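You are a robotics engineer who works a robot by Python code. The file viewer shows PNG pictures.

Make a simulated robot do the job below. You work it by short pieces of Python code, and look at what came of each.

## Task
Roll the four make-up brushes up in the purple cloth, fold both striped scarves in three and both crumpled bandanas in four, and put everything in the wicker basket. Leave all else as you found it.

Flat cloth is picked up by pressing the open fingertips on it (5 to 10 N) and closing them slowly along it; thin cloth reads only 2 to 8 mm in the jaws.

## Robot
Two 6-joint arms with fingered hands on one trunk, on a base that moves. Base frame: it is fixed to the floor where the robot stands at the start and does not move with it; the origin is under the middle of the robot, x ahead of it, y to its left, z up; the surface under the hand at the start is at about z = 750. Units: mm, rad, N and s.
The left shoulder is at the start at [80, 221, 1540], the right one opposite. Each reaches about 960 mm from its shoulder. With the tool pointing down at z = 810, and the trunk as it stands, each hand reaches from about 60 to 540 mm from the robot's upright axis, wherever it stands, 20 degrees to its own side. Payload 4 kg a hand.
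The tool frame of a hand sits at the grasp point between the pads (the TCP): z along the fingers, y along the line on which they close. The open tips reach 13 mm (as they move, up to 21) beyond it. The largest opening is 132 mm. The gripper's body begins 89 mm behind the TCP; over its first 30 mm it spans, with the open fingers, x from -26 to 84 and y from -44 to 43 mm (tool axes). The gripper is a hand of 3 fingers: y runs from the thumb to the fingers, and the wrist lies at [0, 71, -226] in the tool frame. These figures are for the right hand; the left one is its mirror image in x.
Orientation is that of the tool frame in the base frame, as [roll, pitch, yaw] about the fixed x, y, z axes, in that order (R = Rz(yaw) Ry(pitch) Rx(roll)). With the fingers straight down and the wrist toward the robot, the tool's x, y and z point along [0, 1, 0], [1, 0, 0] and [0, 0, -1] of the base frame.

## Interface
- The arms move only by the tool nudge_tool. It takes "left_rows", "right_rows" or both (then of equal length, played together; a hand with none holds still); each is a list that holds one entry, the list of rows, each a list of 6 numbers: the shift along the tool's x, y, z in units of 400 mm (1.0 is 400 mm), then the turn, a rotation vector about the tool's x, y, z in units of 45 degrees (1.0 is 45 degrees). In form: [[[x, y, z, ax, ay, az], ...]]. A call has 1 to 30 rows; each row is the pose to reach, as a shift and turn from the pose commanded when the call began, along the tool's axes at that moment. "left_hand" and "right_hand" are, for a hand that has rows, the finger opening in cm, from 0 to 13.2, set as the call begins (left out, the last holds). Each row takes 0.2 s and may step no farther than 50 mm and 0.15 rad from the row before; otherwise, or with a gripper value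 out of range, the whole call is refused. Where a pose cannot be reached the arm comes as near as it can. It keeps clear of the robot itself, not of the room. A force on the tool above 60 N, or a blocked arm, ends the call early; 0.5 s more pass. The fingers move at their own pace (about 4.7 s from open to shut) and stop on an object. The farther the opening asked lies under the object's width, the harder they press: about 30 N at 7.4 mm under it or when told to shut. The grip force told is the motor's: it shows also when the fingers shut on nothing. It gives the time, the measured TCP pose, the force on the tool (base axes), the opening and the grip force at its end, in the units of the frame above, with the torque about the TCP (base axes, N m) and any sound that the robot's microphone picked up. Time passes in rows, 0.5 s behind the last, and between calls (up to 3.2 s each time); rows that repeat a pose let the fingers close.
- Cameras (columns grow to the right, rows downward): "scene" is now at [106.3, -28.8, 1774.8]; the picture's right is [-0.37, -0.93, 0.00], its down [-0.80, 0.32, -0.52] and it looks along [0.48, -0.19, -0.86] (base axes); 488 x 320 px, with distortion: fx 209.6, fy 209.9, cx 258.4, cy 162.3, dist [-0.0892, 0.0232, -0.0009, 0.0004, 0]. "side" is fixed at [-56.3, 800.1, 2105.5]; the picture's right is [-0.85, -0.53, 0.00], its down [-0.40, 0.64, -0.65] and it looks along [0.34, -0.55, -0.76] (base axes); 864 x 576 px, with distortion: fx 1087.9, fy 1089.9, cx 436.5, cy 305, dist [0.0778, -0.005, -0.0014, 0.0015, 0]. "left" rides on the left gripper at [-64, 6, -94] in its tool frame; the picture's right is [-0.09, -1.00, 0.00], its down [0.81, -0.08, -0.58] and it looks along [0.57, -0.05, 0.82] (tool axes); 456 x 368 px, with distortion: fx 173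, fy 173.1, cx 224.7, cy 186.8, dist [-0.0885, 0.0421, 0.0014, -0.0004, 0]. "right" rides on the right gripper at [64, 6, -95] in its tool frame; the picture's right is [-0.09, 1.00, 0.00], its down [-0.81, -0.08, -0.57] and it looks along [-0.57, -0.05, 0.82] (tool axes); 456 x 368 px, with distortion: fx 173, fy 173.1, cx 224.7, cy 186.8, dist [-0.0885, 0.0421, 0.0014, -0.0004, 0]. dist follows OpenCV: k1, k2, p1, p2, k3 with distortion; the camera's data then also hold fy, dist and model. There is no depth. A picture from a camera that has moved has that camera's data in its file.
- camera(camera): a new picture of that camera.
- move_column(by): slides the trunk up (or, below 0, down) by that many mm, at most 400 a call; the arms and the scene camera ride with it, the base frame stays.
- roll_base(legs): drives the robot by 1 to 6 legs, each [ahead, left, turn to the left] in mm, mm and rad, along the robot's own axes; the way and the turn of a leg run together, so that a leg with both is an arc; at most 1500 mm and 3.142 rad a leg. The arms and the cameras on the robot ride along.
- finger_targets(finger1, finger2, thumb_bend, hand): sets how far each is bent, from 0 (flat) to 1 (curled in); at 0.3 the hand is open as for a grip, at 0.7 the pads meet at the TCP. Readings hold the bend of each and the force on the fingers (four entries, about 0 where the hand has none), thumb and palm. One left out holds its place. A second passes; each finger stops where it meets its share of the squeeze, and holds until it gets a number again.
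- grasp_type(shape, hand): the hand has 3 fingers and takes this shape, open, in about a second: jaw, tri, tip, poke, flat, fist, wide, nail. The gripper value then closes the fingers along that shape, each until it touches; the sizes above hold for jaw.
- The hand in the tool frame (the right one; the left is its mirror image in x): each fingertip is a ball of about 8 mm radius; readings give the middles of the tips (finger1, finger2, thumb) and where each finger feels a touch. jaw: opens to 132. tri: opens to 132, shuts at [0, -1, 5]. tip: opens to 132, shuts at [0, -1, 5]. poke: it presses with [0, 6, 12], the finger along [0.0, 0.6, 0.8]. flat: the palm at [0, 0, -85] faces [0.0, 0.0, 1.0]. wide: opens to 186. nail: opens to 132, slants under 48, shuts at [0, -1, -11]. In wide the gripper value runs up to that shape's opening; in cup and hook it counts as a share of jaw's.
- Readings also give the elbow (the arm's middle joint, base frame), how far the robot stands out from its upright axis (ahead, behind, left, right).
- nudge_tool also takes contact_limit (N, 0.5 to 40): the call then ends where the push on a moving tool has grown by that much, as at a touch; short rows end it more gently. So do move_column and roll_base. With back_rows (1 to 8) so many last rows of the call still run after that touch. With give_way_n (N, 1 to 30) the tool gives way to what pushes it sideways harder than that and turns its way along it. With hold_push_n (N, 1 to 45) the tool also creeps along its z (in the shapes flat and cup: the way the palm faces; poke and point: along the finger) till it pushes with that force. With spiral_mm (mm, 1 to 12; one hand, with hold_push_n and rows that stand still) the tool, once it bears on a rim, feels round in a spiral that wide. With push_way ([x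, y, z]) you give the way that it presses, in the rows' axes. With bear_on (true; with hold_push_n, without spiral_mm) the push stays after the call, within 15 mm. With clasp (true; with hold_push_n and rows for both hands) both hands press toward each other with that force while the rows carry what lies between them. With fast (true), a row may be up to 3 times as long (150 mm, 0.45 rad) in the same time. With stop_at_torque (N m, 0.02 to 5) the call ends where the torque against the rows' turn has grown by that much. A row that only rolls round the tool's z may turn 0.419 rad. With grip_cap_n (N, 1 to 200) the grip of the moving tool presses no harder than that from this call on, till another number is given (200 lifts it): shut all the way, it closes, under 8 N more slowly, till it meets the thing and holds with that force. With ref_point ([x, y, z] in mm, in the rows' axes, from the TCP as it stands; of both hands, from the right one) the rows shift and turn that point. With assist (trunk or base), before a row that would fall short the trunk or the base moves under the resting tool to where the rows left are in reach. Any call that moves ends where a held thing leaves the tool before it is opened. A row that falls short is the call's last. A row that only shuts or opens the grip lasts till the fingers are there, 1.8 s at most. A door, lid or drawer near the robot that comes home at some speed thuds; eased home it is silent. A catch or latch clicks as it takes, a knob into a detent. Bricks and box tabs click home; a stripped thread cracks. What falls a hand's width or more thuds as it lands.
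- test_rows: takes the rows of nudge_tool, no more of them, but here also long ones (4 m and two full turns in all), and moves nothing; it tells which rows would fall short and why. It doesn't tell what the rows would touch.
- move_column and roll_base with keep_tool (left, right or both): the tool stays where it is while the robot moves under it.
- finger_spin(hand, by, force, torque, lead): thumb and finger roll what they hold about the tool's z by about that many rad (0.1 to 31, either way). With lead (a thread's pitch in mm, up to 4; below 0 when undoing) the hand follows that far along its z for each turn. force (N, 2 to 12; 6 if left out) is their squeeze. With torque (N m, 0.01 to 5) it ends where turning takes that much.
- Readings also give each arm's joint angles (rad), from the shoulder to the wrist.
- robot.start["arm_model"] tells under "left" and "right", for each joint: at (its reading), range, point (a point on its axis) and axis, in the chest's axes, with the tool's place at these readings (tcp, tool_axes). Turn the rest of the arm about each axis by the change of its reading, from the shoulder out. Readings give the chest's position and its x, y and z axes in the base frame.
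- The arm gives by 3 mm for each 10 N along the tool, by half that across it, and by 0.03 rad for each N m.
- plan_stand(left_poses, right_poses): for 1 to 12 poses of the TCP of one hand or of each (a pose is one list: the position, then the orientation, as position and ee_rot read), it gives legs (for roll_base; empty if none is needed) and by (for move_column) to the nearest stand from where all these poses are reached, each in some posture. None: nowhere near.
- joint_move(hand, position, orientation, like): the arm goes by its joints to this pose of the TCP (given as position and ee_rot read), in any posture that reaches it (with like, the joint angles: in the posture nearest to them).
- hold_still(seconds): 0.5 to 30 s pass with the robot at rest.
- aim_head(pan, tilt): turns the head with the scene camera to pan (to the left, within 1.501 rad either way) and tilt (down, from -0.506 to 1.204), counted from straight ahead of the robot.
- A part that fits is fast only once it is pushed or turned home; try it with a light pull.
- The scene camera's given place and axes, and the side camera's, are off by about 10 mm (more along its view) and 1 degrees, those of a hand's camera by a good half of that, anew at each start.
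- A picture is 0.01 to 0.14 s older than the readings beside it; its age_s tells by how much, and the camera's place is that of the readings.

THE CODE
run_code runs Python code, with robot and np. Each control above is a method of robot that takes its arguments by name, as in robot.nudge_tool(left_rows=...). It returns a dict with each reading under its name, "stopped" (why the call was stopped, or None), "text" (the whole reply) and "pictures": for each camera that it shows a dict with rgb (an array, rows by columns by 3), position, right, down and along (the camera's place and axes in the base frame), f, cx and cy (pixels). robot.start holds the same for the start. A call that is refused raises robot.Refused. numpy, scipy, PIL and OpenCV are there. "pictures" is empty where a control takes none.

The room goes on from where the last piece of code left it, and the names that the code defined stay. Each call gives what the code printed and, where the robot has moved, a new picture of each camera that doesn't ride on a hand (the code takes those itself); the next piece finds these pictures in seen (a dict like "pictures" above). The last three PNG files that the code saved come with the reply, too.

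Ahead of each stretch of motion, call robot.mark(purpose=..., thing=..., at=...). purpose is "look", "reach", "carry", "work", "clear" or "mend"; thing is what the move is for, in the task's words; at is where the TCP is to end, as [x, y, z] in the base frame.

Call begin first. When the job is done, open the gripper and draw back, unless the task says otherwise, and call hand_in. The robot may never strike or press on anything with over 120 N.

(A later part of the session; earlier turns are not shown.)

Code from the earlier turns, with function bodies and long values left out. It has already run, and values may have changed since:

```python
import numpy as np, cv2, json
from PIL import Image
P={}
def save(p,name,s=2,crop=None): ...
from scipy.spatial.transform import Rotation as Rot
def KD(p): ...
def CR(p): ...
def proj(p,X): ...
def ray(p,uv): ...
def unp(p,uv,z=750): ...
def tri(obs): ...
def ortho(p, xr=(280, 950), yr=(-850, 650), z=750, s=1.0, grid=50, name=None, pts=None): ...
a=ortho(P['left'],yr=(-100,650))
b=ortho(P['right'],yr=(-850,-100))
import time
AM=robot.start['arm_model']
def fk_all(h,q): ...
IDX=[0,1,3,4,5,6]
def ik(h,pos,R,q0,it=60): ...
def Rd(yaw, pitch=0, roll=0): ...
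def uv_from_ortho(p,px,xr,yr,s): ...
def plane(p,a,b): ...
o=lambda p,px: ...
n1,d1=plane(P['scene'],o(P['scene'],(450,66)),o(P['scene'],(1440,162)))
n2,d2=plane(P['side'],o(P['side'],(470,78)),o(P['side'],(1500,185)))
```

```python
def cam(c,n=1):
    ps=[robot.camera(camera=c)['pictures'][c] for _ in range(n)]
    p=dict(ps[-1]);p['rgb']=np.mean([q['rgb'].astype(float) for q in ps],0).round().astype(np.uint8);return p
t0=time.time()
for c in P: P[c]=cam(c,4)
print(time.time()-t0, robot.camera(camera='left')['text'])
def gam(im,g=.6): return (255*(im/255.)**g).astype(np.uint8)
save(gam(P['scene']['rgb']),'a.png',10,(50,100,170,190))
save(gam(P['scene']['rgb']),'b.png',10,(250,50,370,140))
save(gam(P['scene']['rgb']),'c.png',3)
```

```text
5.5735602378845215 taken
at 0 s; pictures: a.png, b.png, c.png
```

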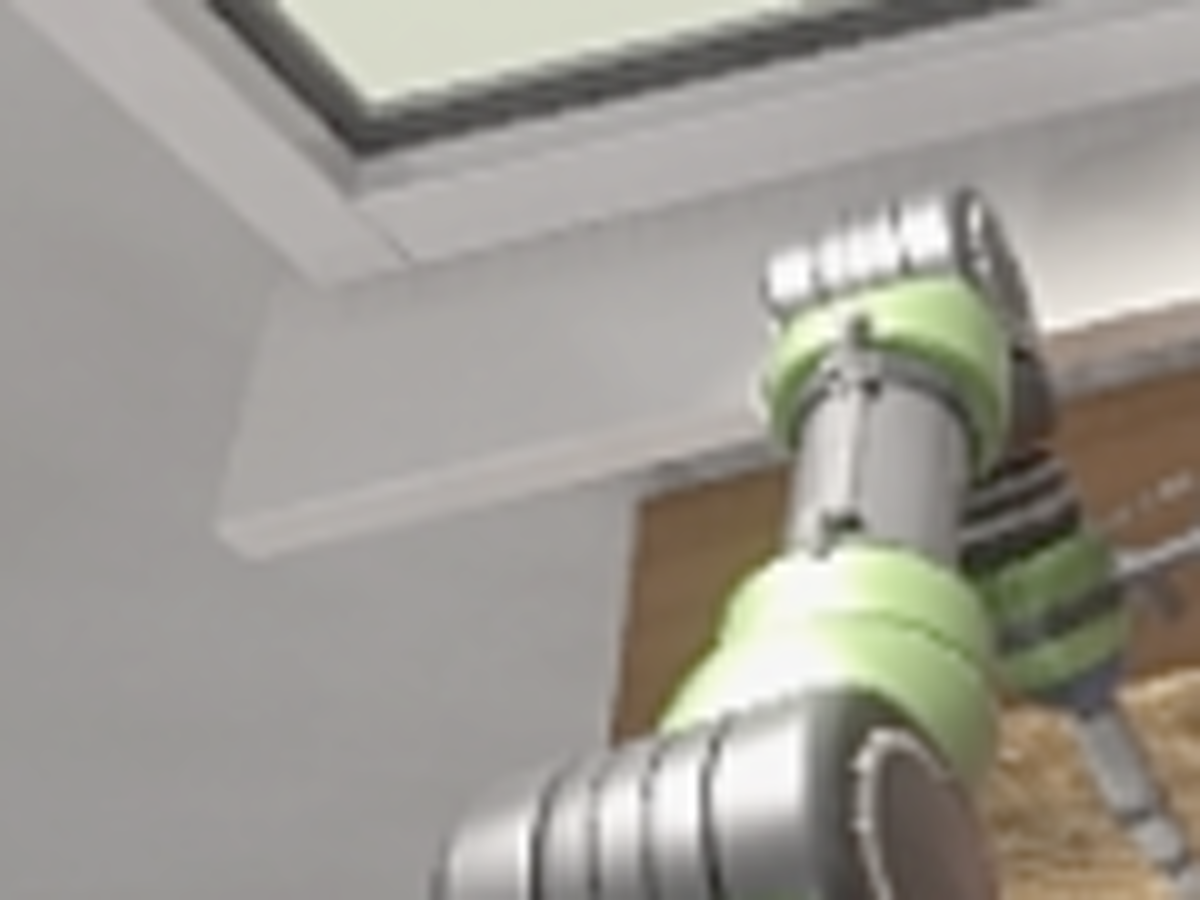

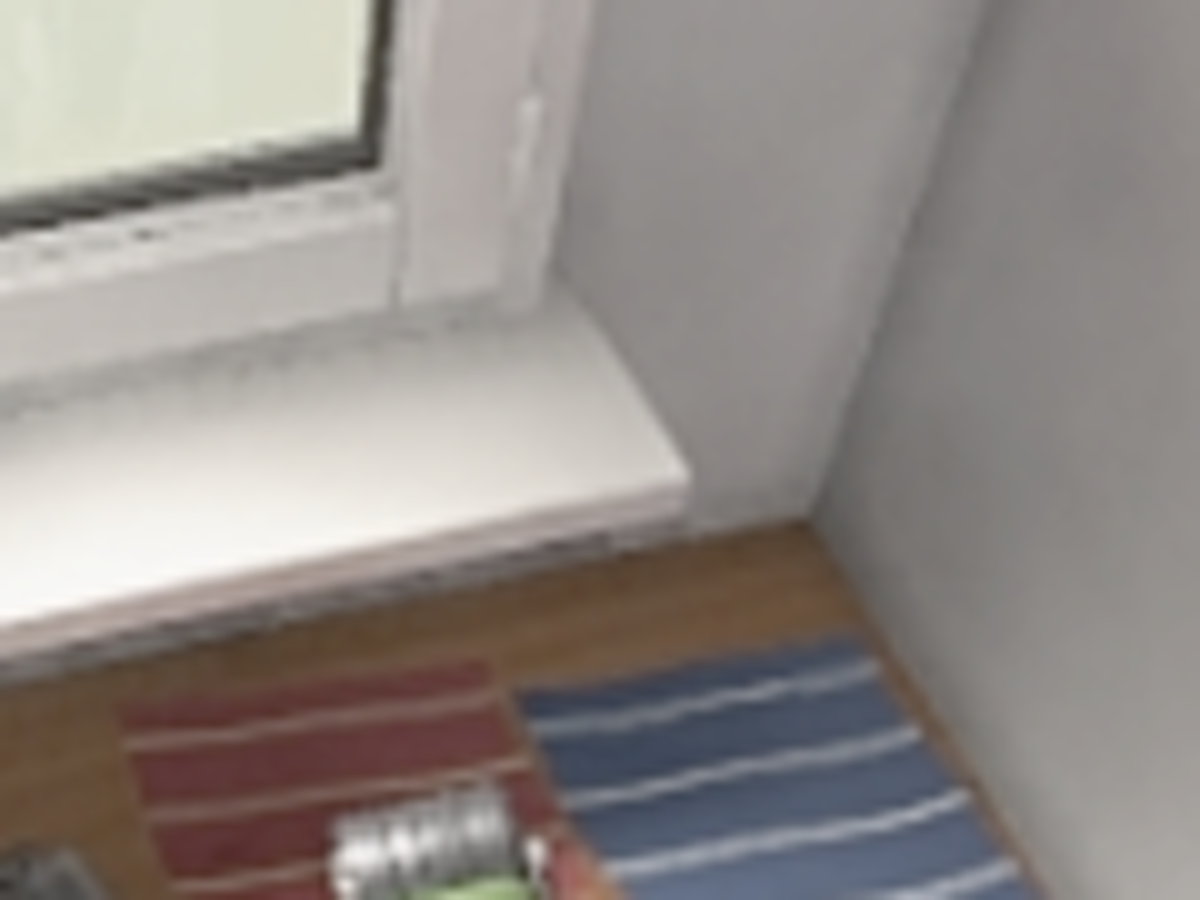

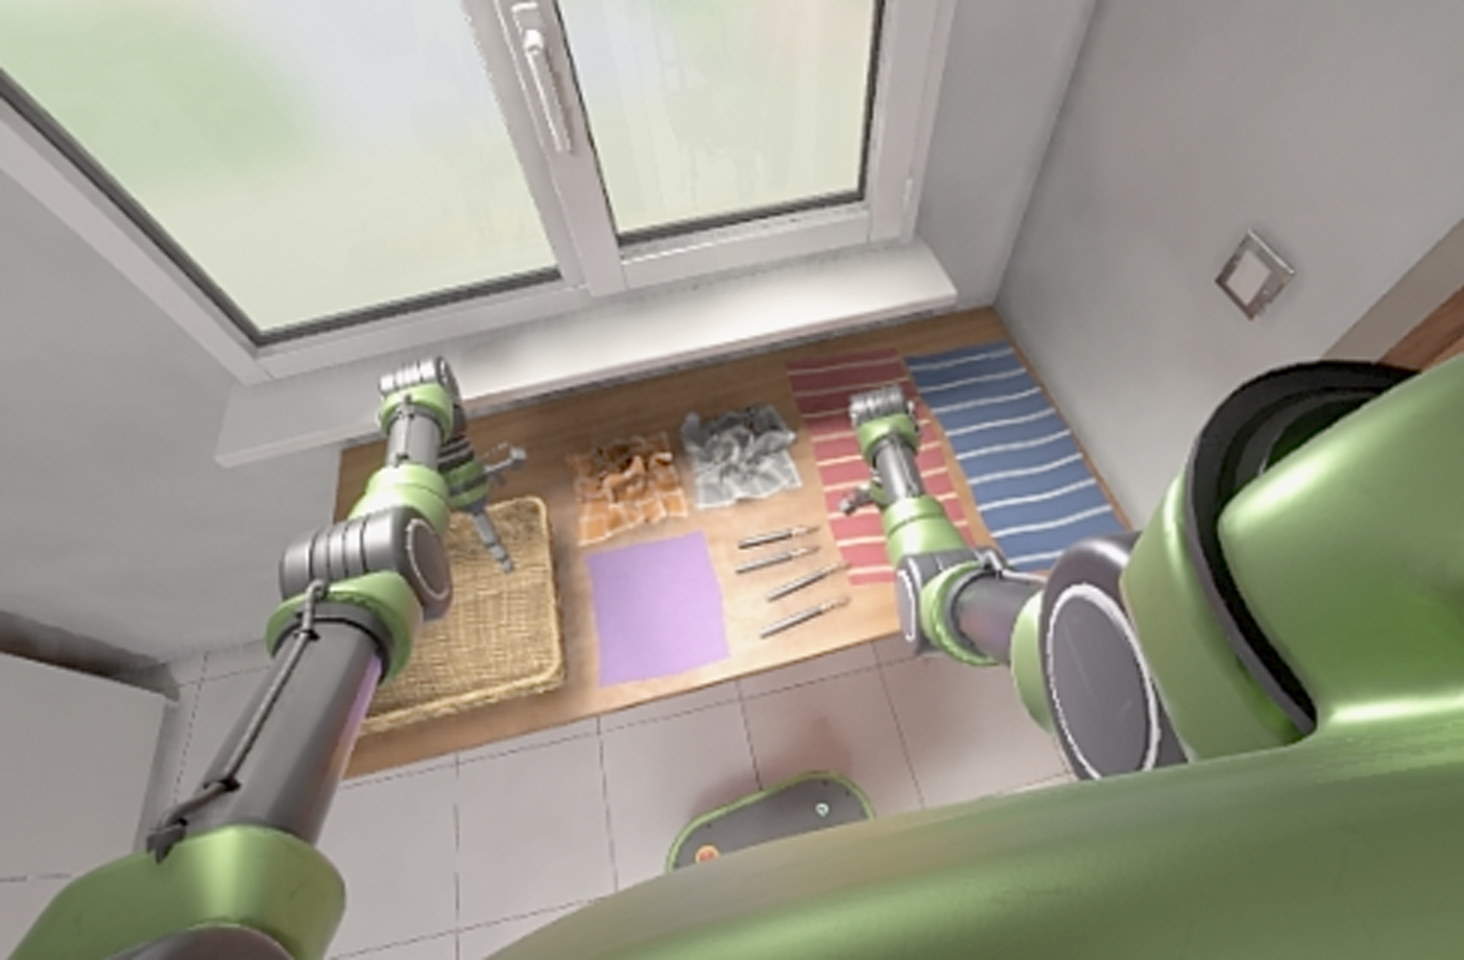

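```python
p=P['scene']
A=unp(p,[(250+81-.5,50+52-.5),(50+64-.5,100+50-.5)]);print(A)
w=(A[1]-A[0]);w/=np.linalg.norm(w);nw=np.array([w[1],-w[0],0]);print(nw,np.degrees(np.arctan2(nw[1],nw[0])))
for back,front in (((305.5,77),(318.5,97)),((77,127.5),(71.5,152))):
    d=ray(p,back)[0];t=(A[0]-p['position'])@nw/(d@nw);B=p['position']+t*d;F=unp(p,front,B[2])[0];print(B,F,(B-F)@nw)
# reach map
for h,ys in (('right',(-50,-220)),):
  for cz in (1540,1440,1340,1240):
    for yaw,pitch in ((0,0),(0,-30),(0,30),(0,45),(90,0),(-90,0),(170,0),(-170,0)):
        s=''
        for x in range(300,901,50):
            best=None
            for q0 in (AM[h]['at'],[.2,.3,0,1,.5,-1,1.5],[.2,.3,0,1,-.5,-1,-1.5],[.2,.3,0,1,0,-.5,2.9],[.2,.3,0,1,0,-.5,-2.9]):
                q,e,r=ik(h,np.array([x,-100,760-cz]),Rd(yaw,pitch),q0,40)
                if e<1 and r<.01: best=q;break
            s+=' #' if best is not None else ' .'
        print(cz,yaw,pitch,'\t',s)
```

```text
[[ 953.21863938 -915.36175925  750.        ]
 [1094.39052628  539.66258445  750.        ]]
[ 0.99532617 -0.09657026  0.        ] -5.541704457309426
[ 976.65888506 -673.76884127  999.14383494] [ 800.57007503 -656.8347631   999.14383494] 176.90112921704008
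[1100.40300767  601.63176952  980.08832257] [939.76466715 616.98851689 980.08832257] 161.37054931978722
1540 0 0 	  # # # # . . . . . . . . .
1540 0 -30 	  . . . . . . . . . . . . .
1540 0 30 	  # # # # # # . . . . . . .
1540 0 45 	  # # # # # # # . . . . . .
1540 90 0 	  # # # # . . . . . . . . .
1540 -90 0 	  # # # # # . . . . . . . .
1540 170 0 	  # # # # # # . . . . . . .
1540 -170 0 	  # # # # # # . . . . . . .
1440 0 0 	  . . . . # # . . . . . . .
1440 0 -30 	  . . . . . . . . . . . . .
1440 0 30 	  # # # # # # # # . . . . .
1440 0 45 	  # # # # # # # # # . . . .
1440 90 0 	  # # # # # # # . . . . . .
1440 -90 0 	  # # # # # # # . . . . . .
1440 170 0 	  # # # # # # # # . . . . .
1440 -170 0 	  # # # # # . . . . . . . .
1340 0 0 	  . . . . . . . . . . . . .
1340 0 -30 	  . . . . . . . . . . . . .
1340 0 30 	  # # # # # # # # # . . . .
1340 0 45 	  # # # # # # # # # # . . .
1340 90 0 	  . . . # # # # # . . . . .
1340 -90 0 	  # # # # # # # # # . . . .
1340 170 0 	  # # # # # # # # # # . . .
1340 -170 0 	  # # # # # . . . . . . . .
1240 0 0 	  . . . . . . . . . . . . .
1240 0 -30 	  . . . . . . . . . . . . .
1240 0 30 	  . . . . . . . . # # . . .
1240 0 45 	  # # # # # # # # # # # . .
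1240 90 0 	  . . . . . . # # # . . . .
1240 -90 0 	  # # # # # # # # # . . . .
1240 170 0 	  # # # # # # # # # # # . .
1240 -170 0 	  # # # # . . . . . . . . .
at 0 s; pictures: none, as the robot has not moved
```

```python
p=P['side']
for uv in ((795,490),(757,572),(828,445),(845,330)):
    d=ray(p,uv)[0]
    print(uv,[np.round(p['position']+d*(y-p['position'][1])/d[1]) for y in (60,120,180)])
for x in (700,850,1000):
    r=robot.plan_stand(right_poses=[[x,-220,770,np.pi,0,np.pi/2]]);print(x,r['text'])
save(gam(P['left']['rgb'],.7),'a.png',6,(330,0,456,140))
save(P['right'],'b.png',5,(100,0,400,120))
ortho(P['side'],xr=(380,720),yr=(-330,200),s=3,name='c.png')
```

```text
(795, 490) [array([ -55.,   60., 1068.]), array([ -55.,  120., 1152.]), array([ -55.,  180., 1236.])]
(757, 572) [array([-55.,  60., 878.]), array([-56., 120., 978.]), array([ -56.,  180., 1077.])]
(828, 445) [array([ -65.,   60., 1164.]), array([ -64.,  120., 1240.]), array([ -64.,  180., 1316.])]
(845, 330) [array([ -35.,   60., 1328.]), array([ -37.,  120., 1391.]), array([ -39.,  180., 1454.])]
700 legs: None
by: None
850 legs: None
by: None
1000 legs: None
by: None
at 0 s; pictures: scene, side, a.png, b.png, c.png
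```

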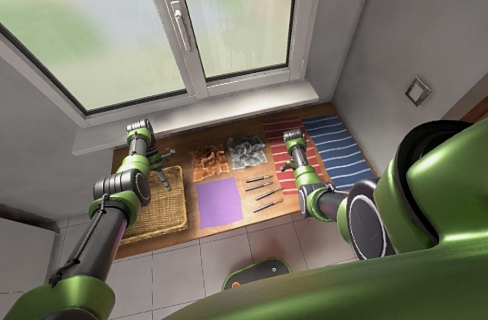

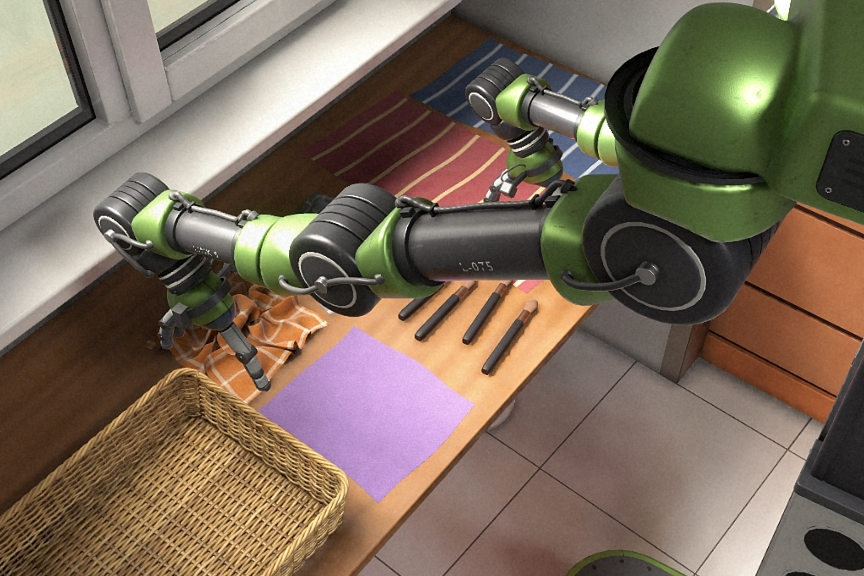

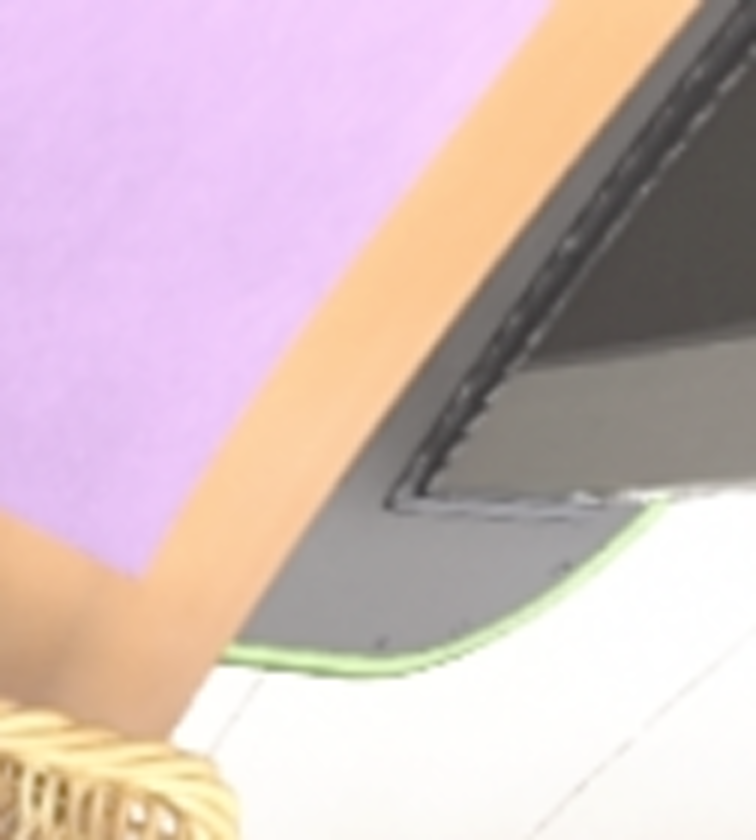

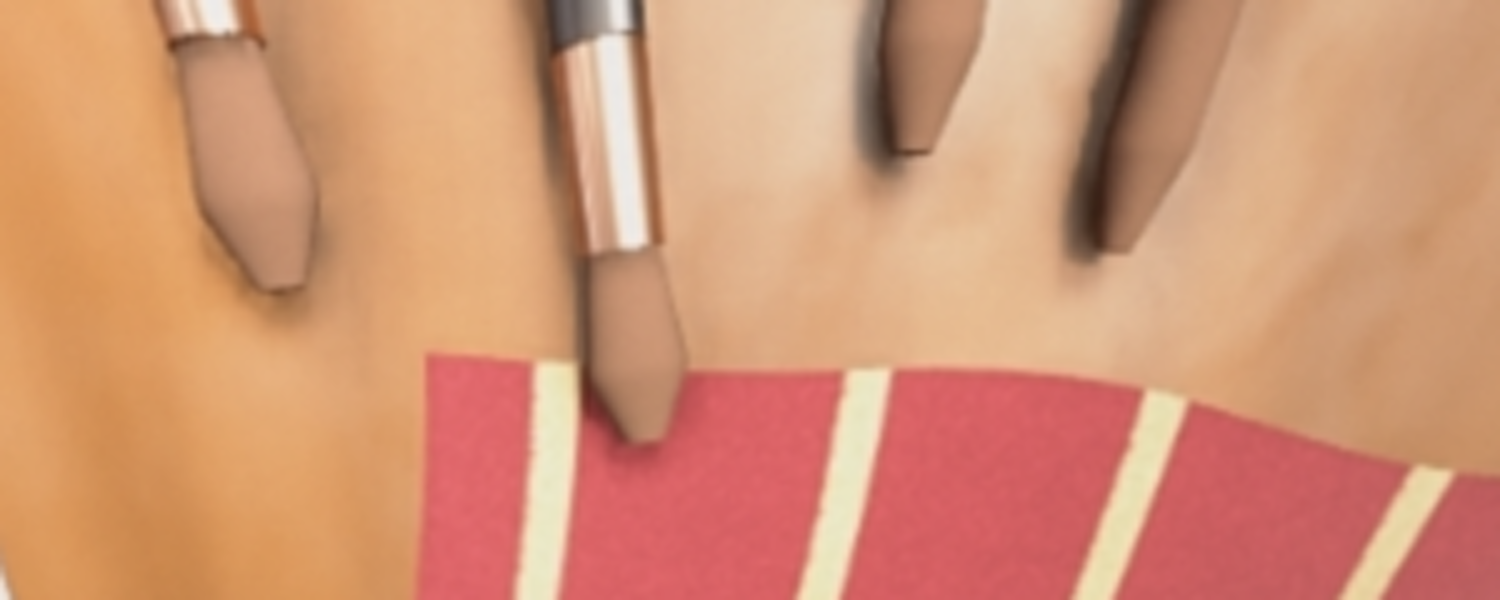

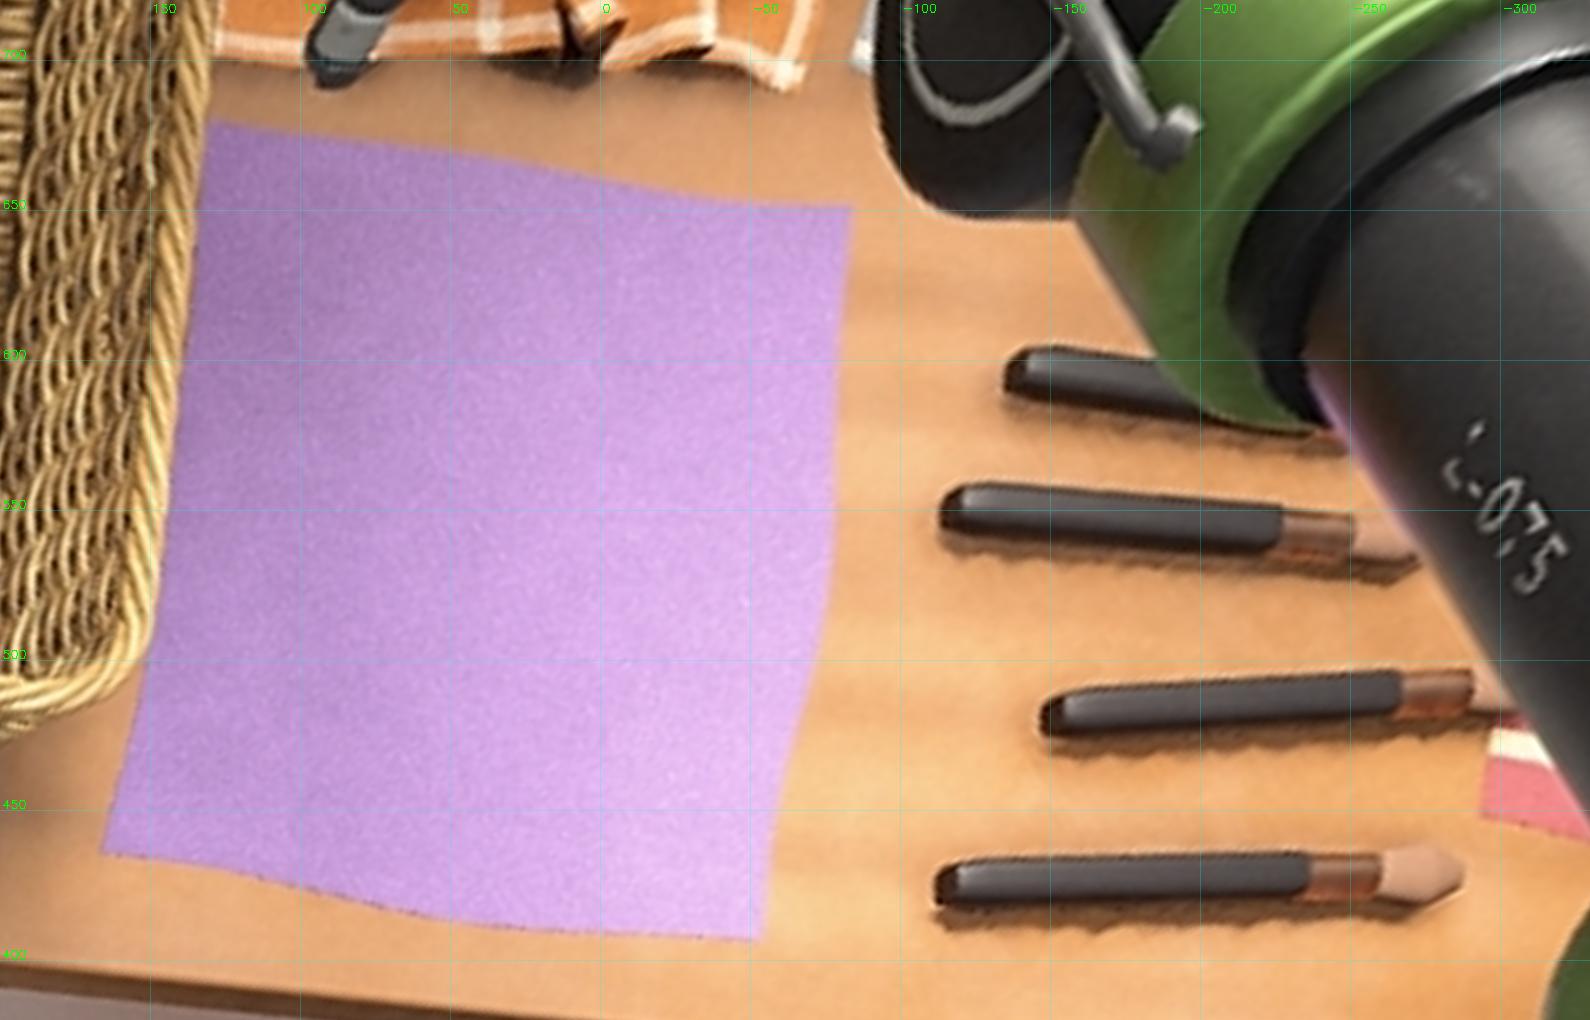

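```python
for x,y in ((560,-220),(600,-220),(640,-220),(680,-220),(600,-750),(640,-750),(680,-750),(600,100),(650,100),(700,100)):
    r=robot.plan_stand(right_poses=[[x,y,770,np.pi,0,np.pi/2]]);print(x,y,r['text'].replace('\n',' '))
save(gam(P['side']['rgb'],.7),'a.png',8,(450,360,570,470))
save(gam(P['right']['rgb'],.8),'b.png',5,(0,0,200,300))
```

```text
560 -220 legs: [[300.0, 225.0, 0.0]] by: -100.0
600 -220 legs: [[375.0, -225.0, 0.0]] by: -100.0
640 -220 legs: [[375.0, -225.0, 0.0]] by: -100.0
680 -220 legs: [[300.0, 150.0, 0.0], [0.0, 0.0, 0.524]] by: -100.0
600 -750 legs: [[375.0, -225.0, 0.0]] by: -100.0
640 -750 legs: [[300.0, -300.0, 0.0], [0.0, 0.0, 0.262]] by: -100.0
680 -750 legs: [[300.0, -300.0, 0.0], [0.0, 0.0, 0.262]] by: -100.0
600 100 legs: [[300.0, 75.0, 0.0]] by: -100.0
650 100 legs: [[300.0, 0.0, 0.0], [0.0, 0.0, 0.524]] by: -100.0
700 100 legs: [[300.0, 0.0, 0.0], [0.0, 0.0, 0.524]] by: -100.0
at 0 s; pictures: scene, side, a.png, b.png
```

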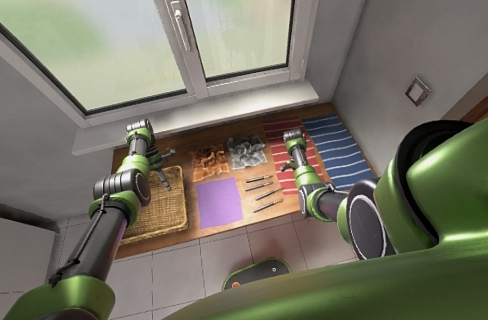

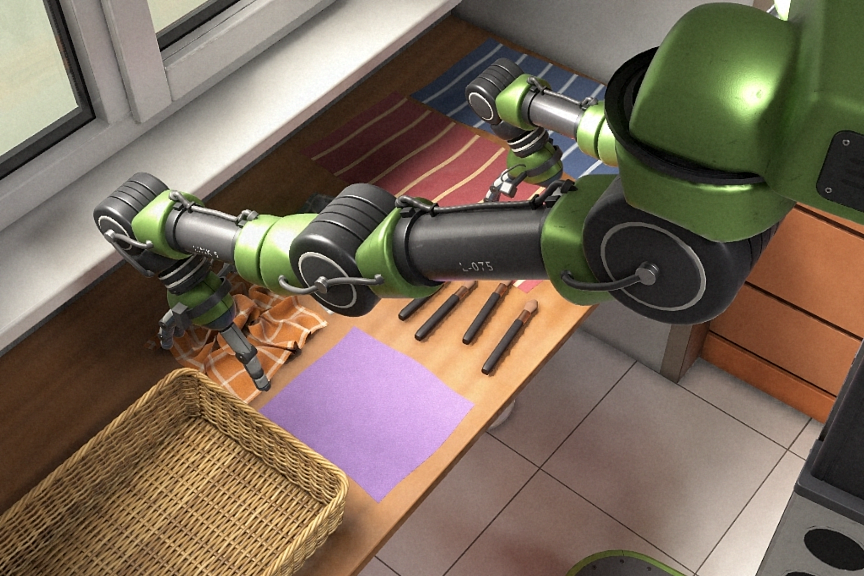

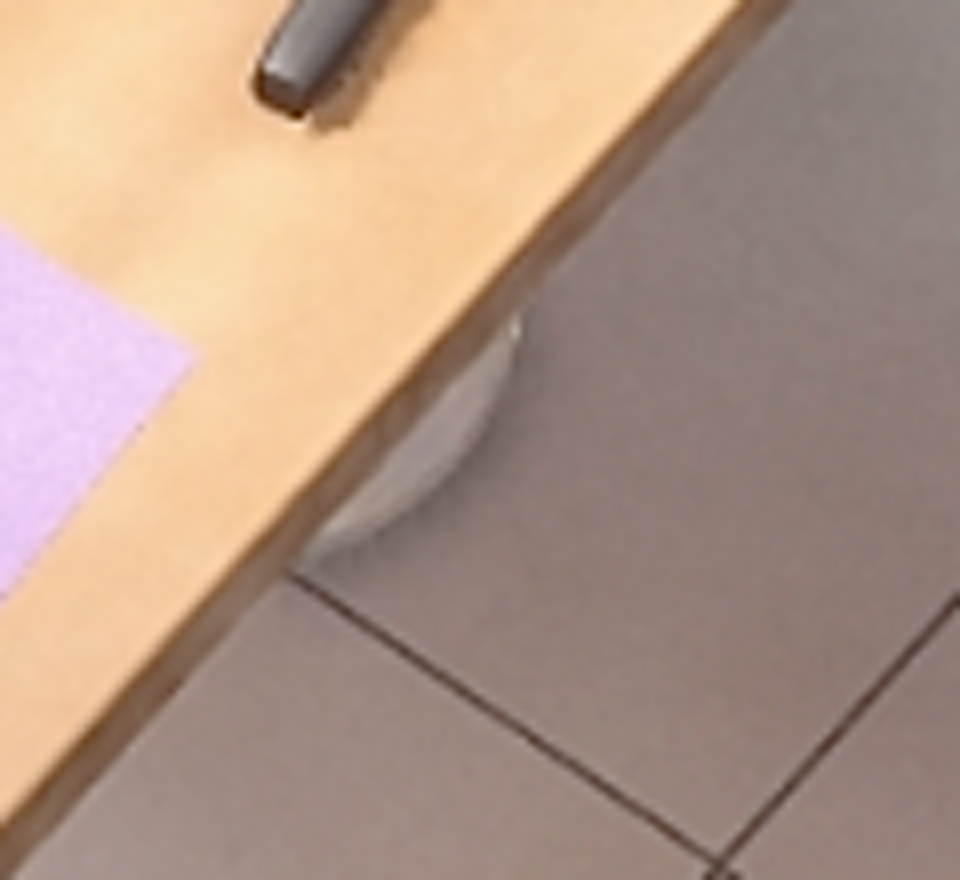

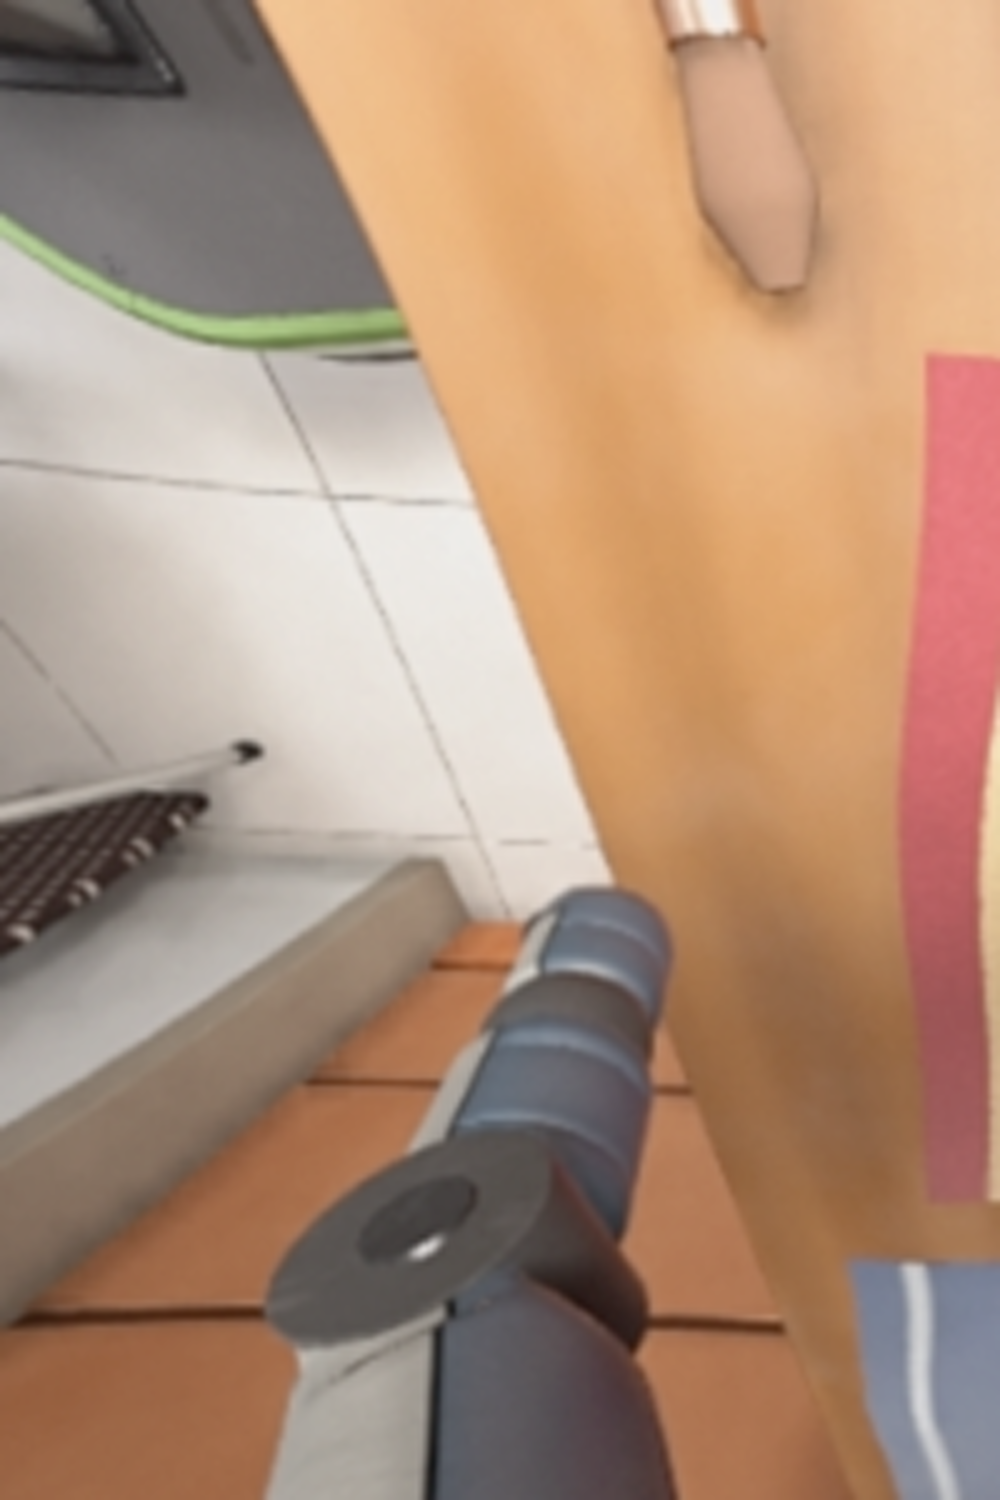

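```python
print('rack foot',unp(P['right'],[(49,150),(85,172),(94,184)],0))
print('bowl',unp(P['side'],[(450+310/8,360+565/8),(450+440/8,360+480/8),(450+520/8,360+330/8)],0))
print('base',unp(P['scene'],[(223,290),(236,272),(273,257),(291,272)],250))
h='right'
for cz in (1540,):
  for y in (-90,-220):
    print('y',y,list(range(150,701,50)))
    for z in (760,800,850,900,950,1000,1050):
        s=''
        for x in range(150,701,50):
            for pitch in range(-20,61,5):
                q,e,r=ik(h,np.array([x,y,z-cz]),Rd(0,pitch),AM[h]['at'],25)
                if e<1 and r<.01: s+='%4d'%pitch;break
            else: s+='   .'
        print(cz,z,s)
```

```text
rack foot [[-6.16752949e+02 -5.84253272e+02  0.00000000e+00]
 [-4.84084901e+02 -7.52037637e+02 -1.13686838e-13]
 [-4.73886265e+02 -8.49054197e+02  0.00000000e+00]]
bowl [[ 596.1224502  -478.48714986    0.        ]
 [ 578.79407988 -524.3778823     0.        ]
 [ 585.12791466 -583.69021227    0.        ]]
base [[ 158.76272021  192.18812897  250.        ]
 [ 229.36941594   79.67193641  250.        ]
 [ 225.40262942 -184.21809386  250.        ]
 [  94.44754114 -256.70736917  250.        ]]
y -90 [150, 200, 250, 300, 350, 400, 450, 500, 550, 600, 650, 700]
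1540 760  -20 -20 -20 -20 -15  -5   5  15  25  45   .   .
1540 800  -15 -10  -5  -5 -20 -15  -5   5  15  25  45   .
1540 850   -5   0   5   5   5   5 -15  -5   5  15  25  45
1540 900    0   5  10  15  15  15  15  15  -5   5  20  30
1540 950   10  15  20  20  25  25  25  25  20   0  10  20
1540 1000   15  20  25  30  30  35  35  35  30  30   5  15
1540 1050   25  30  35  35  40  40  40  40  40  40  35  10
y -220 [150, 200, 250, 300, 350, 400, 450, 500, 550, 600, 650, 700]
1540 760  -15 -15 -15 -20 -15 -10   0  10  20  35   .   .
1540 800   -5  -5   0   0   0 -15 -10   0  10  20  35   .
1540 850    0   5   5  10  10  10 -20 -10   0  10  25  40
1540 900   10  10  15  15  20  20  20  15  10   5  15  25
1540 950   15  15  20  25  25  25  25  25  25  -5   5  20
1540 1000   20  25  25  30  30  35  35  35  35  30  25  15
1540 1050    .  45  30  35  40  40  40  40  40  40  35  30
at 0 s; pictures: none, as the robot has not moved
```

```python
from scipy.interpolate import CubicSpline, PchipInterpolator
from scipy.spatial.transform import Slerp
TH=np.radians(-5.54);RT=Rot.from_euler('z',TH).as_matrix()
def T(u,v,z): return RT@np.array([u,v,z],float)
def toT(p): return np.asarray(p,float)@RT
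def RTd(yaw=0,pitch=0,roll=0): return RT@Rd(yaw,pitch,roll)
S={'r':robot.start};CMD={}
def meas(h,r=None):
    r=r or S['r'];return np.array(r[h+'_position'],float),Rot.from_euler('xyz',r[h+'_ee_rot']).as_matrix()
def sync(hs=('left','right')):
    for h in hs: CMD[h]=meas(h)
sync()
def ypr(R):
    R=RT.T@R;z=R[:,2];pitch=np.degrees(np.arcsin(z[0]));roll=np.degrees(np.arctan2(z[1],-z[2]))
    y=Rot.from_euler('yx',[-pitch,roll],degrees=True).as_matrix().T@R[:,1]
    return np.round([np.degrees(np.arctan2(y[1],y[0])),pitch,roll],1)
def show(r=None,hs=('left','right')):
    r=r or S['r']
    print('t',r['t'],'stop',r['stopped'],'base',np.round(toT([*r['robot x, y, heading'][:2],0])[:2]),round(np.degrees(r['robot x, y, heading'][2]-TH),1),'chest z',r['chest position'][2])
    for h in hs:
        p,R=meas(h,r)
        print(' ',h,'uvz',np.round(toT(p),1),'ypr',ypr(R),'F',np.round(toT(r[h+'_contact_force']),1),'w',r[h+'_grip_width'],'g',r[h+'_grasp_force'],'ff',r[h+'_finger forces'],'q',np.round(r[h+'_joint angles'],2)[IDX])
    known=set(k for k in robot.start)
    ex={k:v for k,v in r.items() if k not in known}
    if ex: print('  extra',ex)
def paths(wp,speed=40,n=None,ease=True,start=None,wsp=.12):
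    # wp: {hand:[(pos,R),...]} equal lengths; returns {hand:[poses]}
    hs=list(wp);K={h:[(start or CMD)[h]]+list(wp[h]) for h in hs};m=len(K[hs[0]])
    seg=np.array([max(max(np.linalg.norm(K[h][i+1][0]-K[h][i][0])/speed,np.linalg.norm(Rot.from_matrix(K[h][i].__getitem__(1).T@K[h][i+1][1]).as_rotvec())/wsp) for h in hs) for i in range(m-1)])+1e-3
    s=np.r_[0,np.cumsum(seg)]
    N=n or max(2,int(np.ceil(s[-1]+(1.5 if ease else 0))))
    while True:
        t=np.arange(1,N+1)/N
        if ease:
            a=min(.5,2./N);tt=np.linspace(0,1,1001);vv=np.minimum(1,np.minimum(tt,1-tt)/a+.15);cc=np.cumsum(vv);cc=(cc-cc[0])/(cc[-1]-cc[0]);t=np.interp(t,tt,cc)
        out={};ok=True
        for h in hs:
            ps=PchipInterpolator(s,np.array([toT(k[0]) for k in K[h]]))(t*s[-1])@RT.T
            Rs=Slerp(s,Rot.from_matrix([k[1] for k in K[h]]))(np.clip(t*s[-1],0,s[-1])).as_matrix()
            out[h]=list(zip(ps,Rs));pr=K[h][0]
            for q in out[h]:
                if np.linalg.norm(q[0]-pr[0])>49 or np.linalg.norm(Rot.from_matrix(pr[1].T@q[1]).as_rotvec())>.147: ok=False
                pr=q
        if ok: return out
        N+=1
def torows(h,poses):
    p0,R0=CMD[h]
    return [[[float(x) for x in np.r_[R0.T@(p-p0)/400,Rot.from_matrix(R0.T@R).as_rotvec()/(np.pi/4)]] for p,R in poses]]
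def test(pp):
    n=len(next(iter(pp.values())));ix=np.unique(np.linspace(0,n-1,min(n,30)).round().astype(int))
    r=robot.test_rows(**{h+'_rows':torows(h,[pp[h][i] for i in ix]) for h in pp});print('test',n,'rows:',r['text']);return r
def play(pp,hand=None,**kw):
    n=len(next(iter(pp.values())));i=0
    while i<n:
        k=n-i if n-i<=30 else int(np.ceil((n-i)/np.ceil((n-i)/30)))
        a={h+'_rows':torows(h,pp[h][i:i+k]) for h in pp}
        if hand and i==0:
            for h in hand: a[h+'_hand']=hand[h]/10
        r=robot.nudge_tool(**a,**kw);S['r']=r
        if r['stopped'] or 'hold_push_n' in kw:
            sync(list(pp))
            if r['stopped']: print('STOPPED',r['stopped']);break
        else:
            for h in pp:
                CMD[h]=pp[h][i+k-1]
                if np.linalg.norm(CMD[h][0]-meas(h)[0])>6: print('OFF',h,np.round(toT(meas(h)[0]-CMD[h][0]),1))
        i+=k
    return r
def go(left=None,right=None,hand=None,speed=40,n=None,hold=0,dry=False,ease=True,**kw):
    wp={h:[(T(*w[:3]),RTd(*w[3:])) for w in ws] for h,ws in (('left',left),('right',right)) if ws}
    pp=paths(wp,speed,n,ease)
    for h in pp: pp[h]+= [pp[h][-1]]*hold
    if dry: return test(pp)
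    return play(pp,hand,**kw)
def mark(p,t,at): robot.mark(purpose=p,thing=t,at=[float(x) for x in T(*at[:3])])
def orthoT(p,ur,vr,z=750,s=2,grid=50,name=None,pts=None,g=None):
    q=dict(p);q['position']=toT(p['position'])
    for k in('right','down','along'):q[k]=toT(p[k])
    if g: q['rgb']=gam(q['rgb'],g)
    return ortho(q,ur,vr,z,s,grid,name,pts)
show()
# brush ends from side and right cameras (table frame)
o3=lambda px:uv_from_ortho(P['side'],px,(380,720),(-330,200),3)
for nm,px in (('b1 tail',(945,885)),('b1 tip',(1463,873)),('b2 tail',(1050,715)),('b2 ferr',(1473,690)),('b3 tail',(950,510)),('b3 ferr',(1353,537)),('b4 tail',(1013,370))):
    print(nm,np.round(toT(unp(P['side'],o3(px),757)[0]),1))
for nm,px in (('NL',(103,852)),('NR',(762,940)),('FR',(852,208)),('FL',(207,122))):
    print(nm,np.round(toT(unp(P['side'],o3(px),751)[0]),1))
for nm,px in (('b1 tip',(278,288)),('b1 ferr',(217,38)),('b2 tip',(643,440)),('b2 ferr',(622,247)),('b3 tip',(912,152)),('b4 tip',(1115,250))):
    print('R',nm,np.round(toT(unp(P['right'],(100+px[0]/5-.5,px[1]/5-.5),757)[0]),1))
print('L',toT(unp(P['left'],[(428/2,109/2),(708/2,191/2)],751)))
go(left=[(290,270,905,5.5,25,0)],right=[(330,-170,850,5.5,10,0)],dry=True)
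```

```text
t 0.0 stop None base [3. 2.] 5.4 chest z 1539.9
  left uvz [626.6 268.9 983.7] ypr [ 5.6 -0.  -0. ] F [0. 0. 0.] w 131.9 g 0.1 ff [0.0, 0.0, 0.0, 0.0, 0.1, 0.0] q [-0.02  0.88  0.44  0.01 -2.02  0.02]
  right uvz [ 510.7 -307.9  853.7] ypr [ 5.6 -0.1 -0. ] F [0. 0. 0.] w 131.9 g 0.1 ff [0.0, 0.0, 0.0, 0.0, 0.0, 0.0] q [ 0.28  0.34  0.99 -0.2  -2.   -0.3 ]
b1 tail [431.2 -69.  757. ]
b1 tip [ 451.7 -239.6  757. ]
b2 tail [490.7 -98.2 757. ]
b2 ferr [ 512.5 -237.   757. ]
b3 tail [555.1 -58.6 757. ]
b3 ferr [ 559.1 -192.5  757. ]
b4 tail [603.3 -74.9 757. ]
NL [417.6 207.4 751. ]
NR [409.6 -13.9 751. ]
FR [655.2 -20.2 751. ]
FL [662.9 196.4 751. ]
R b1 tip [ 446.5 -234.1  757. ]
R b1 ferr [ 444.4 -202.6  757. ]
R b2 tip [ 513.7 -259.5  757. ]
R b2 ferr [ 509.6 -228.3  757. ]
R b3 tip [ 559.1 -215.1  757. ]
R b4 tip [ 598.2 -227.8  757. ]
L [[659.05852692 190.18553765 751.        ]
 [410.9339276  198.20503633 751.        ]]
test 11 rows: left hand would fall short: row 1, 2, 3, 4, 5, 6, 7, 8, 9, 10, 11 (row 1: joint 5 at its end (1 is at the shoulder); short by 14.0 mm and 0.017 rad; another posture of the arm reaches the last pose; with assist the robot looks for a place from which the rows are in reach)
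right hand would fall short: row 2, 3, 4, 5, 6, 7, 8 (row 2: joint 5 at its end (1 is at the shoulder); short by 11.0 mm and 0.0 rad; another posture of the arm reaches the last pose; with assist the robot looks for a place from which the rows are in reach)
left fingertips at the last pose, as now bent (base frame): [[381.0, 230.0, 933.0], [381.0, 254.0, 932.0], [246.0, 240.0, 871.0]]
right fingertips at the last pose, as now bent (base frame): [[385.0, -189.0, 858.0], [385.0, -213.0, 859.0], [238.0, -201.0, 834.0]]
at 0 s; pictures: scene, side
```

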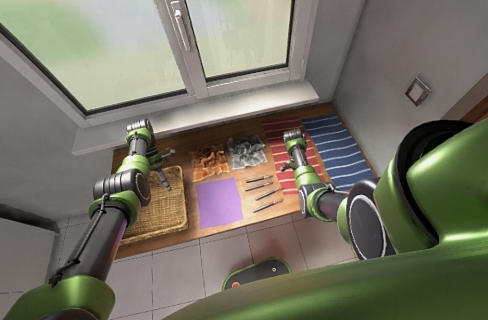

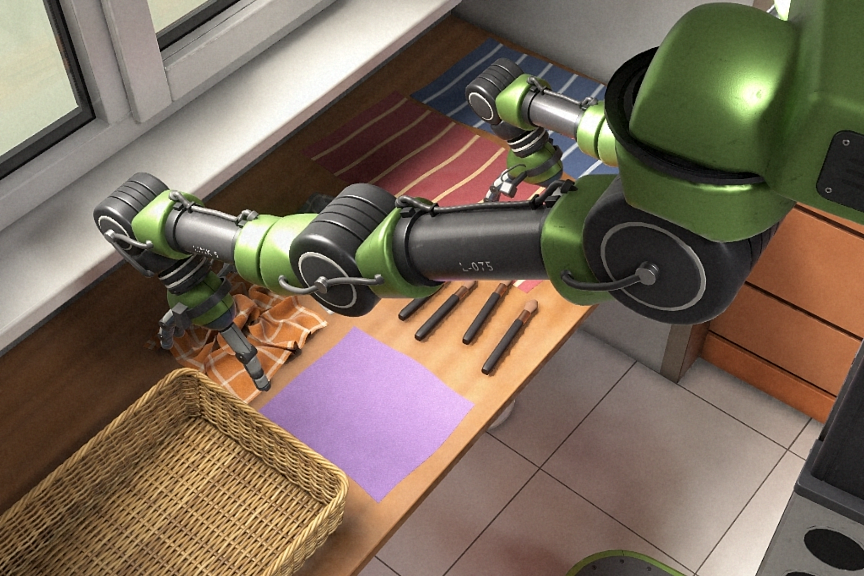

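```python
def chest(r=None):
    r=r or S['r'];return np.array(r['chest position'],float),np.array(r['chest axes'],float).T
def chk(pp,ch=None,q0=None,verbose=True):
    cp,cR=ch or chest();res={}
    for h in pp:
        q=np.array(q0[h] if q0 else S['r'][h+'_joint angles'],float);rg=np.array(AM[h]['range']);bad=[];mm=(9,0,0);Q=[]
        for i,(p,R) in enumerate(pp[h]):
            q,e,r=ik(h,cR.T@(p-cp),cR.T@R,q,40);Q.append(q.copy())
            if e>1.5 or r>.01: bad.append((i,round(e),round(r,2)))
            m=np.minimum(q-rg[:,0],rg[:,1]-q)[IDX]
            if m.min()<mm[0]: mm=(round(m.min(),2),int(m.argmin())+1,i)
        res[h]=(bad,mm,np.array(Q))
        if verbose: print(' chk',h,len(pp[h]),'rows; bad',bad[:6],'margin(rad,joint,row)',tuple(map(float,mm)),'maxdq',np.round(np.abs(np.diff(np.array(Q),axis=0)).max(),2) if len(Q)>1 else 0)
    return res
def mk(left=None,right=None,speed=40,n=None,hold=0,ease=True,start=None,wsp=.12):
    wp={h:[(T(*w[:3]),RTd(*w[3:])) for w in ws] for h,ws in (('left',left),('right',right)) if ws}
    pp=paths(wp,speed,n,ease,start,wsp)
    for h in pp: pp[h]+= [pp[h][-1]]*hold
    return pp
def go(left=None,right=None,hand=None,speed=40,n=None,hold=0,dry=False,ease=True,force=False,**kw):
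    pp=mk(left,right,speed,n,hold,ease)
    res=chk(pp,verbose=dry)
    if dry: return pp
    if not force and any(b[1]>12 or b[2]>.06 for h in res for b in res[h][0]):
        chk(pp);raise RuntimeError('out of reach')
    return play(pp,hand,**kw)
pp=go(left=[(600,269,965,5.5,22,0),(480,268,935,5.5,27,0),(290,265,915,5.5,24,0)],right=[(485,-290,850,5.5,8,0),(400,-245,848,5.5,12,0),(290,-195,845,5.5,10,0)],dry=True)
r=test(pp)
```

```text
chk left 13 rows; bad [(0, 6, np.float64(0.02)), (1, 13, np.float64(0.06)), (2, 7, np.float64(0.03))] margin(rad,joint,row) (0.0, 5.0, 0.0) maxdq 0.29
 chk right 13 rows; bad [] margin(rad,joint,row) (0.02, 5.0, 0.0) maxdq 0.12
test 13 rows: left hand would fall short: row 2, 3, 4, 5, 6, 7, 8, 9, 10, 11, 12, 13 (row 2: joint 5 at its end (1 is at the shoulder); short by 7.0 mm and 0.122 rad; another posture of the arm reaches the last pose; with assist the robot looks for a place from which the rows are in reach)
left fingertips at the last pose, as now bent (base frame): [[381.0, 225.0, 942.0], [381.0, 249.0, 941.0], [245.0, 236.0, 882.0]]
right fingertips at the last pose, as now bent (base frame): [[343.0, -210.0, 854.0], [343.0, -234.0, 854.0], [196.0, -222.0, 829.0]]
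at 0 s; pictures: scene, side
```

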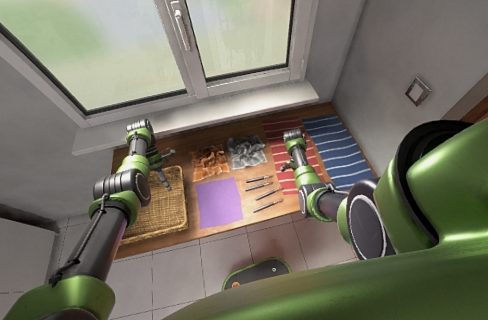

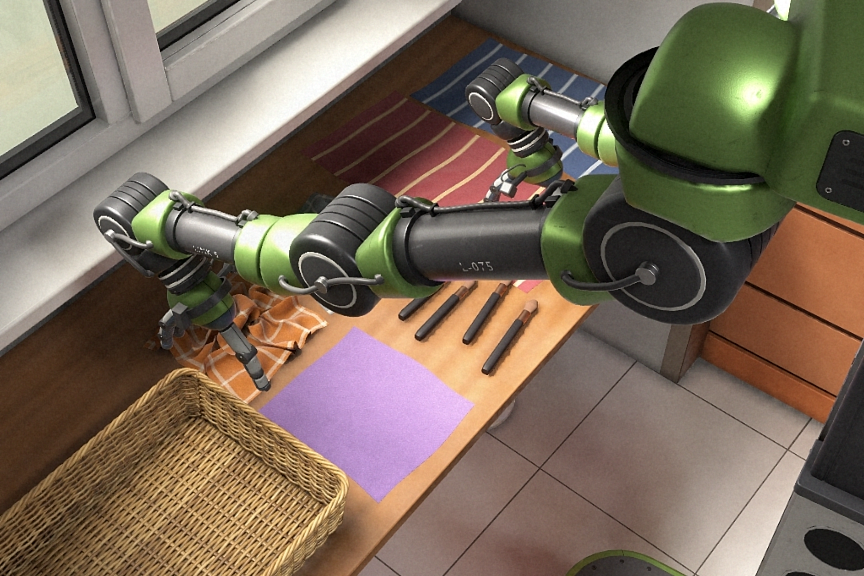

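```python
def test(pp):
    n=len(next(iter(pp.values())));ix=np.unique(np.linspace(0,n-1,min(n,30)).round().astype(int))
    r=robot.test_rows(**{h+'_rows':torows(h,[pp[h][i] for i in ix]) for h in pp});print('test',n,'rows:',[l for l in r['text'].split('\n') if 'fingertips' not in l]);return r
pp=go(left=[(615,269,925,5.5,10,0),(540,268,908,5.5,22,0),(420,266,908,5.5,28,0),(290,265,908,5.5,27,0)],right=[(485,-290,848,5.5,8,0),(425,-255,846,5.5,13,0),(360,-225,845,5.5,13,0),(290,-195,845,5.5,12,0)],dry=True)
r=test(pp)
if 'short' not in r['text']:
    mark('reach','make-up brushes',(505,-145,845))
    play(pp,hand={'left':36,'right':32});show()
    c,s=np.cos(TH),np.sin(TH);b=T(222,50,0)-np.array([*S['r']['robot x, y, heading'][:2],0])
    S['r']=robot.roll_base(legs=[[float(b[0]),float(b[1]),float(TH-S['r']['robot x, y, heading'][2])]]);sync();show()
    S['r']=robot.aim_head(pan=0.0,tilt=1.2)
    P['right']=cam('right',2);save(P['right'],'a.png',3)
```

```text
chk left 12 rows; bad [] margin(rad,joint,row) (0.1, 5.0, 0.0) maxdq 0.32
 chk right 12 rows; bad [] margin(rad,joint,row) (0.03, 5.0, 0.0) maxdq 0.15
test 12 rows: ['every row is in reach']
t 3.0 stop None base [3. 2.] 5.4 chest z 1540.0
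  left uvz [288.1 265.3 909. ] ypr [ 5.5 27.   0.1] F [-0.6 -0.2  2.3] w 35.5 g 0.0 ff [0.0, 0.0, 0.0, 0.1, 0.0, 0.1] q [ 0.13 -0.5   2.03  0.01 -1.77 -0.15]
  right uvz [ 289.6 -194.5  845.4] ypr [ 5.4 12.1 -0.3] F [ 0.5 -0.1  0.3] w 31.5 g 0.1 ff [0.0, 0.0, 0.1, 0.0, 0.0, 0.0] q [-0.02 -0.42  1.8  -0.01 -1.87  0.03]
  extra {"left joints allow a turn about the tool's z of": [2.793, -0.349], "right joints allow a turn about the tool's z of": [0.873, -2.967]}
t 5.4 stop None base [220.  37.] 0.2 chest z 1539.9
  left uvz [532.2 275.8 908.4] ypr [-0.5 26.8 -2.6] F [-1.2 -0.5  1.6] w 35.7 g 0.0 ff [0.1, 0.1, 0.0, 0.0, 0.0, 0.1] q [ 0.13 -0.5   2.03  0.01 -1.77 -0.15]
  right uvz [ 491.4 -182.   845. ] ypr [ 0.1 11.9 -1.2] F [-0.8 -0.3  0.9] w 31.5 g 0.1 ff [0.1, 0.1, 0.0, 0.1, 0.0, 0.1] q [-0.02 -0.42  1.8  -0.01 -1.87  0.03]
at 7 s; pictures: scene, side, a.png
```

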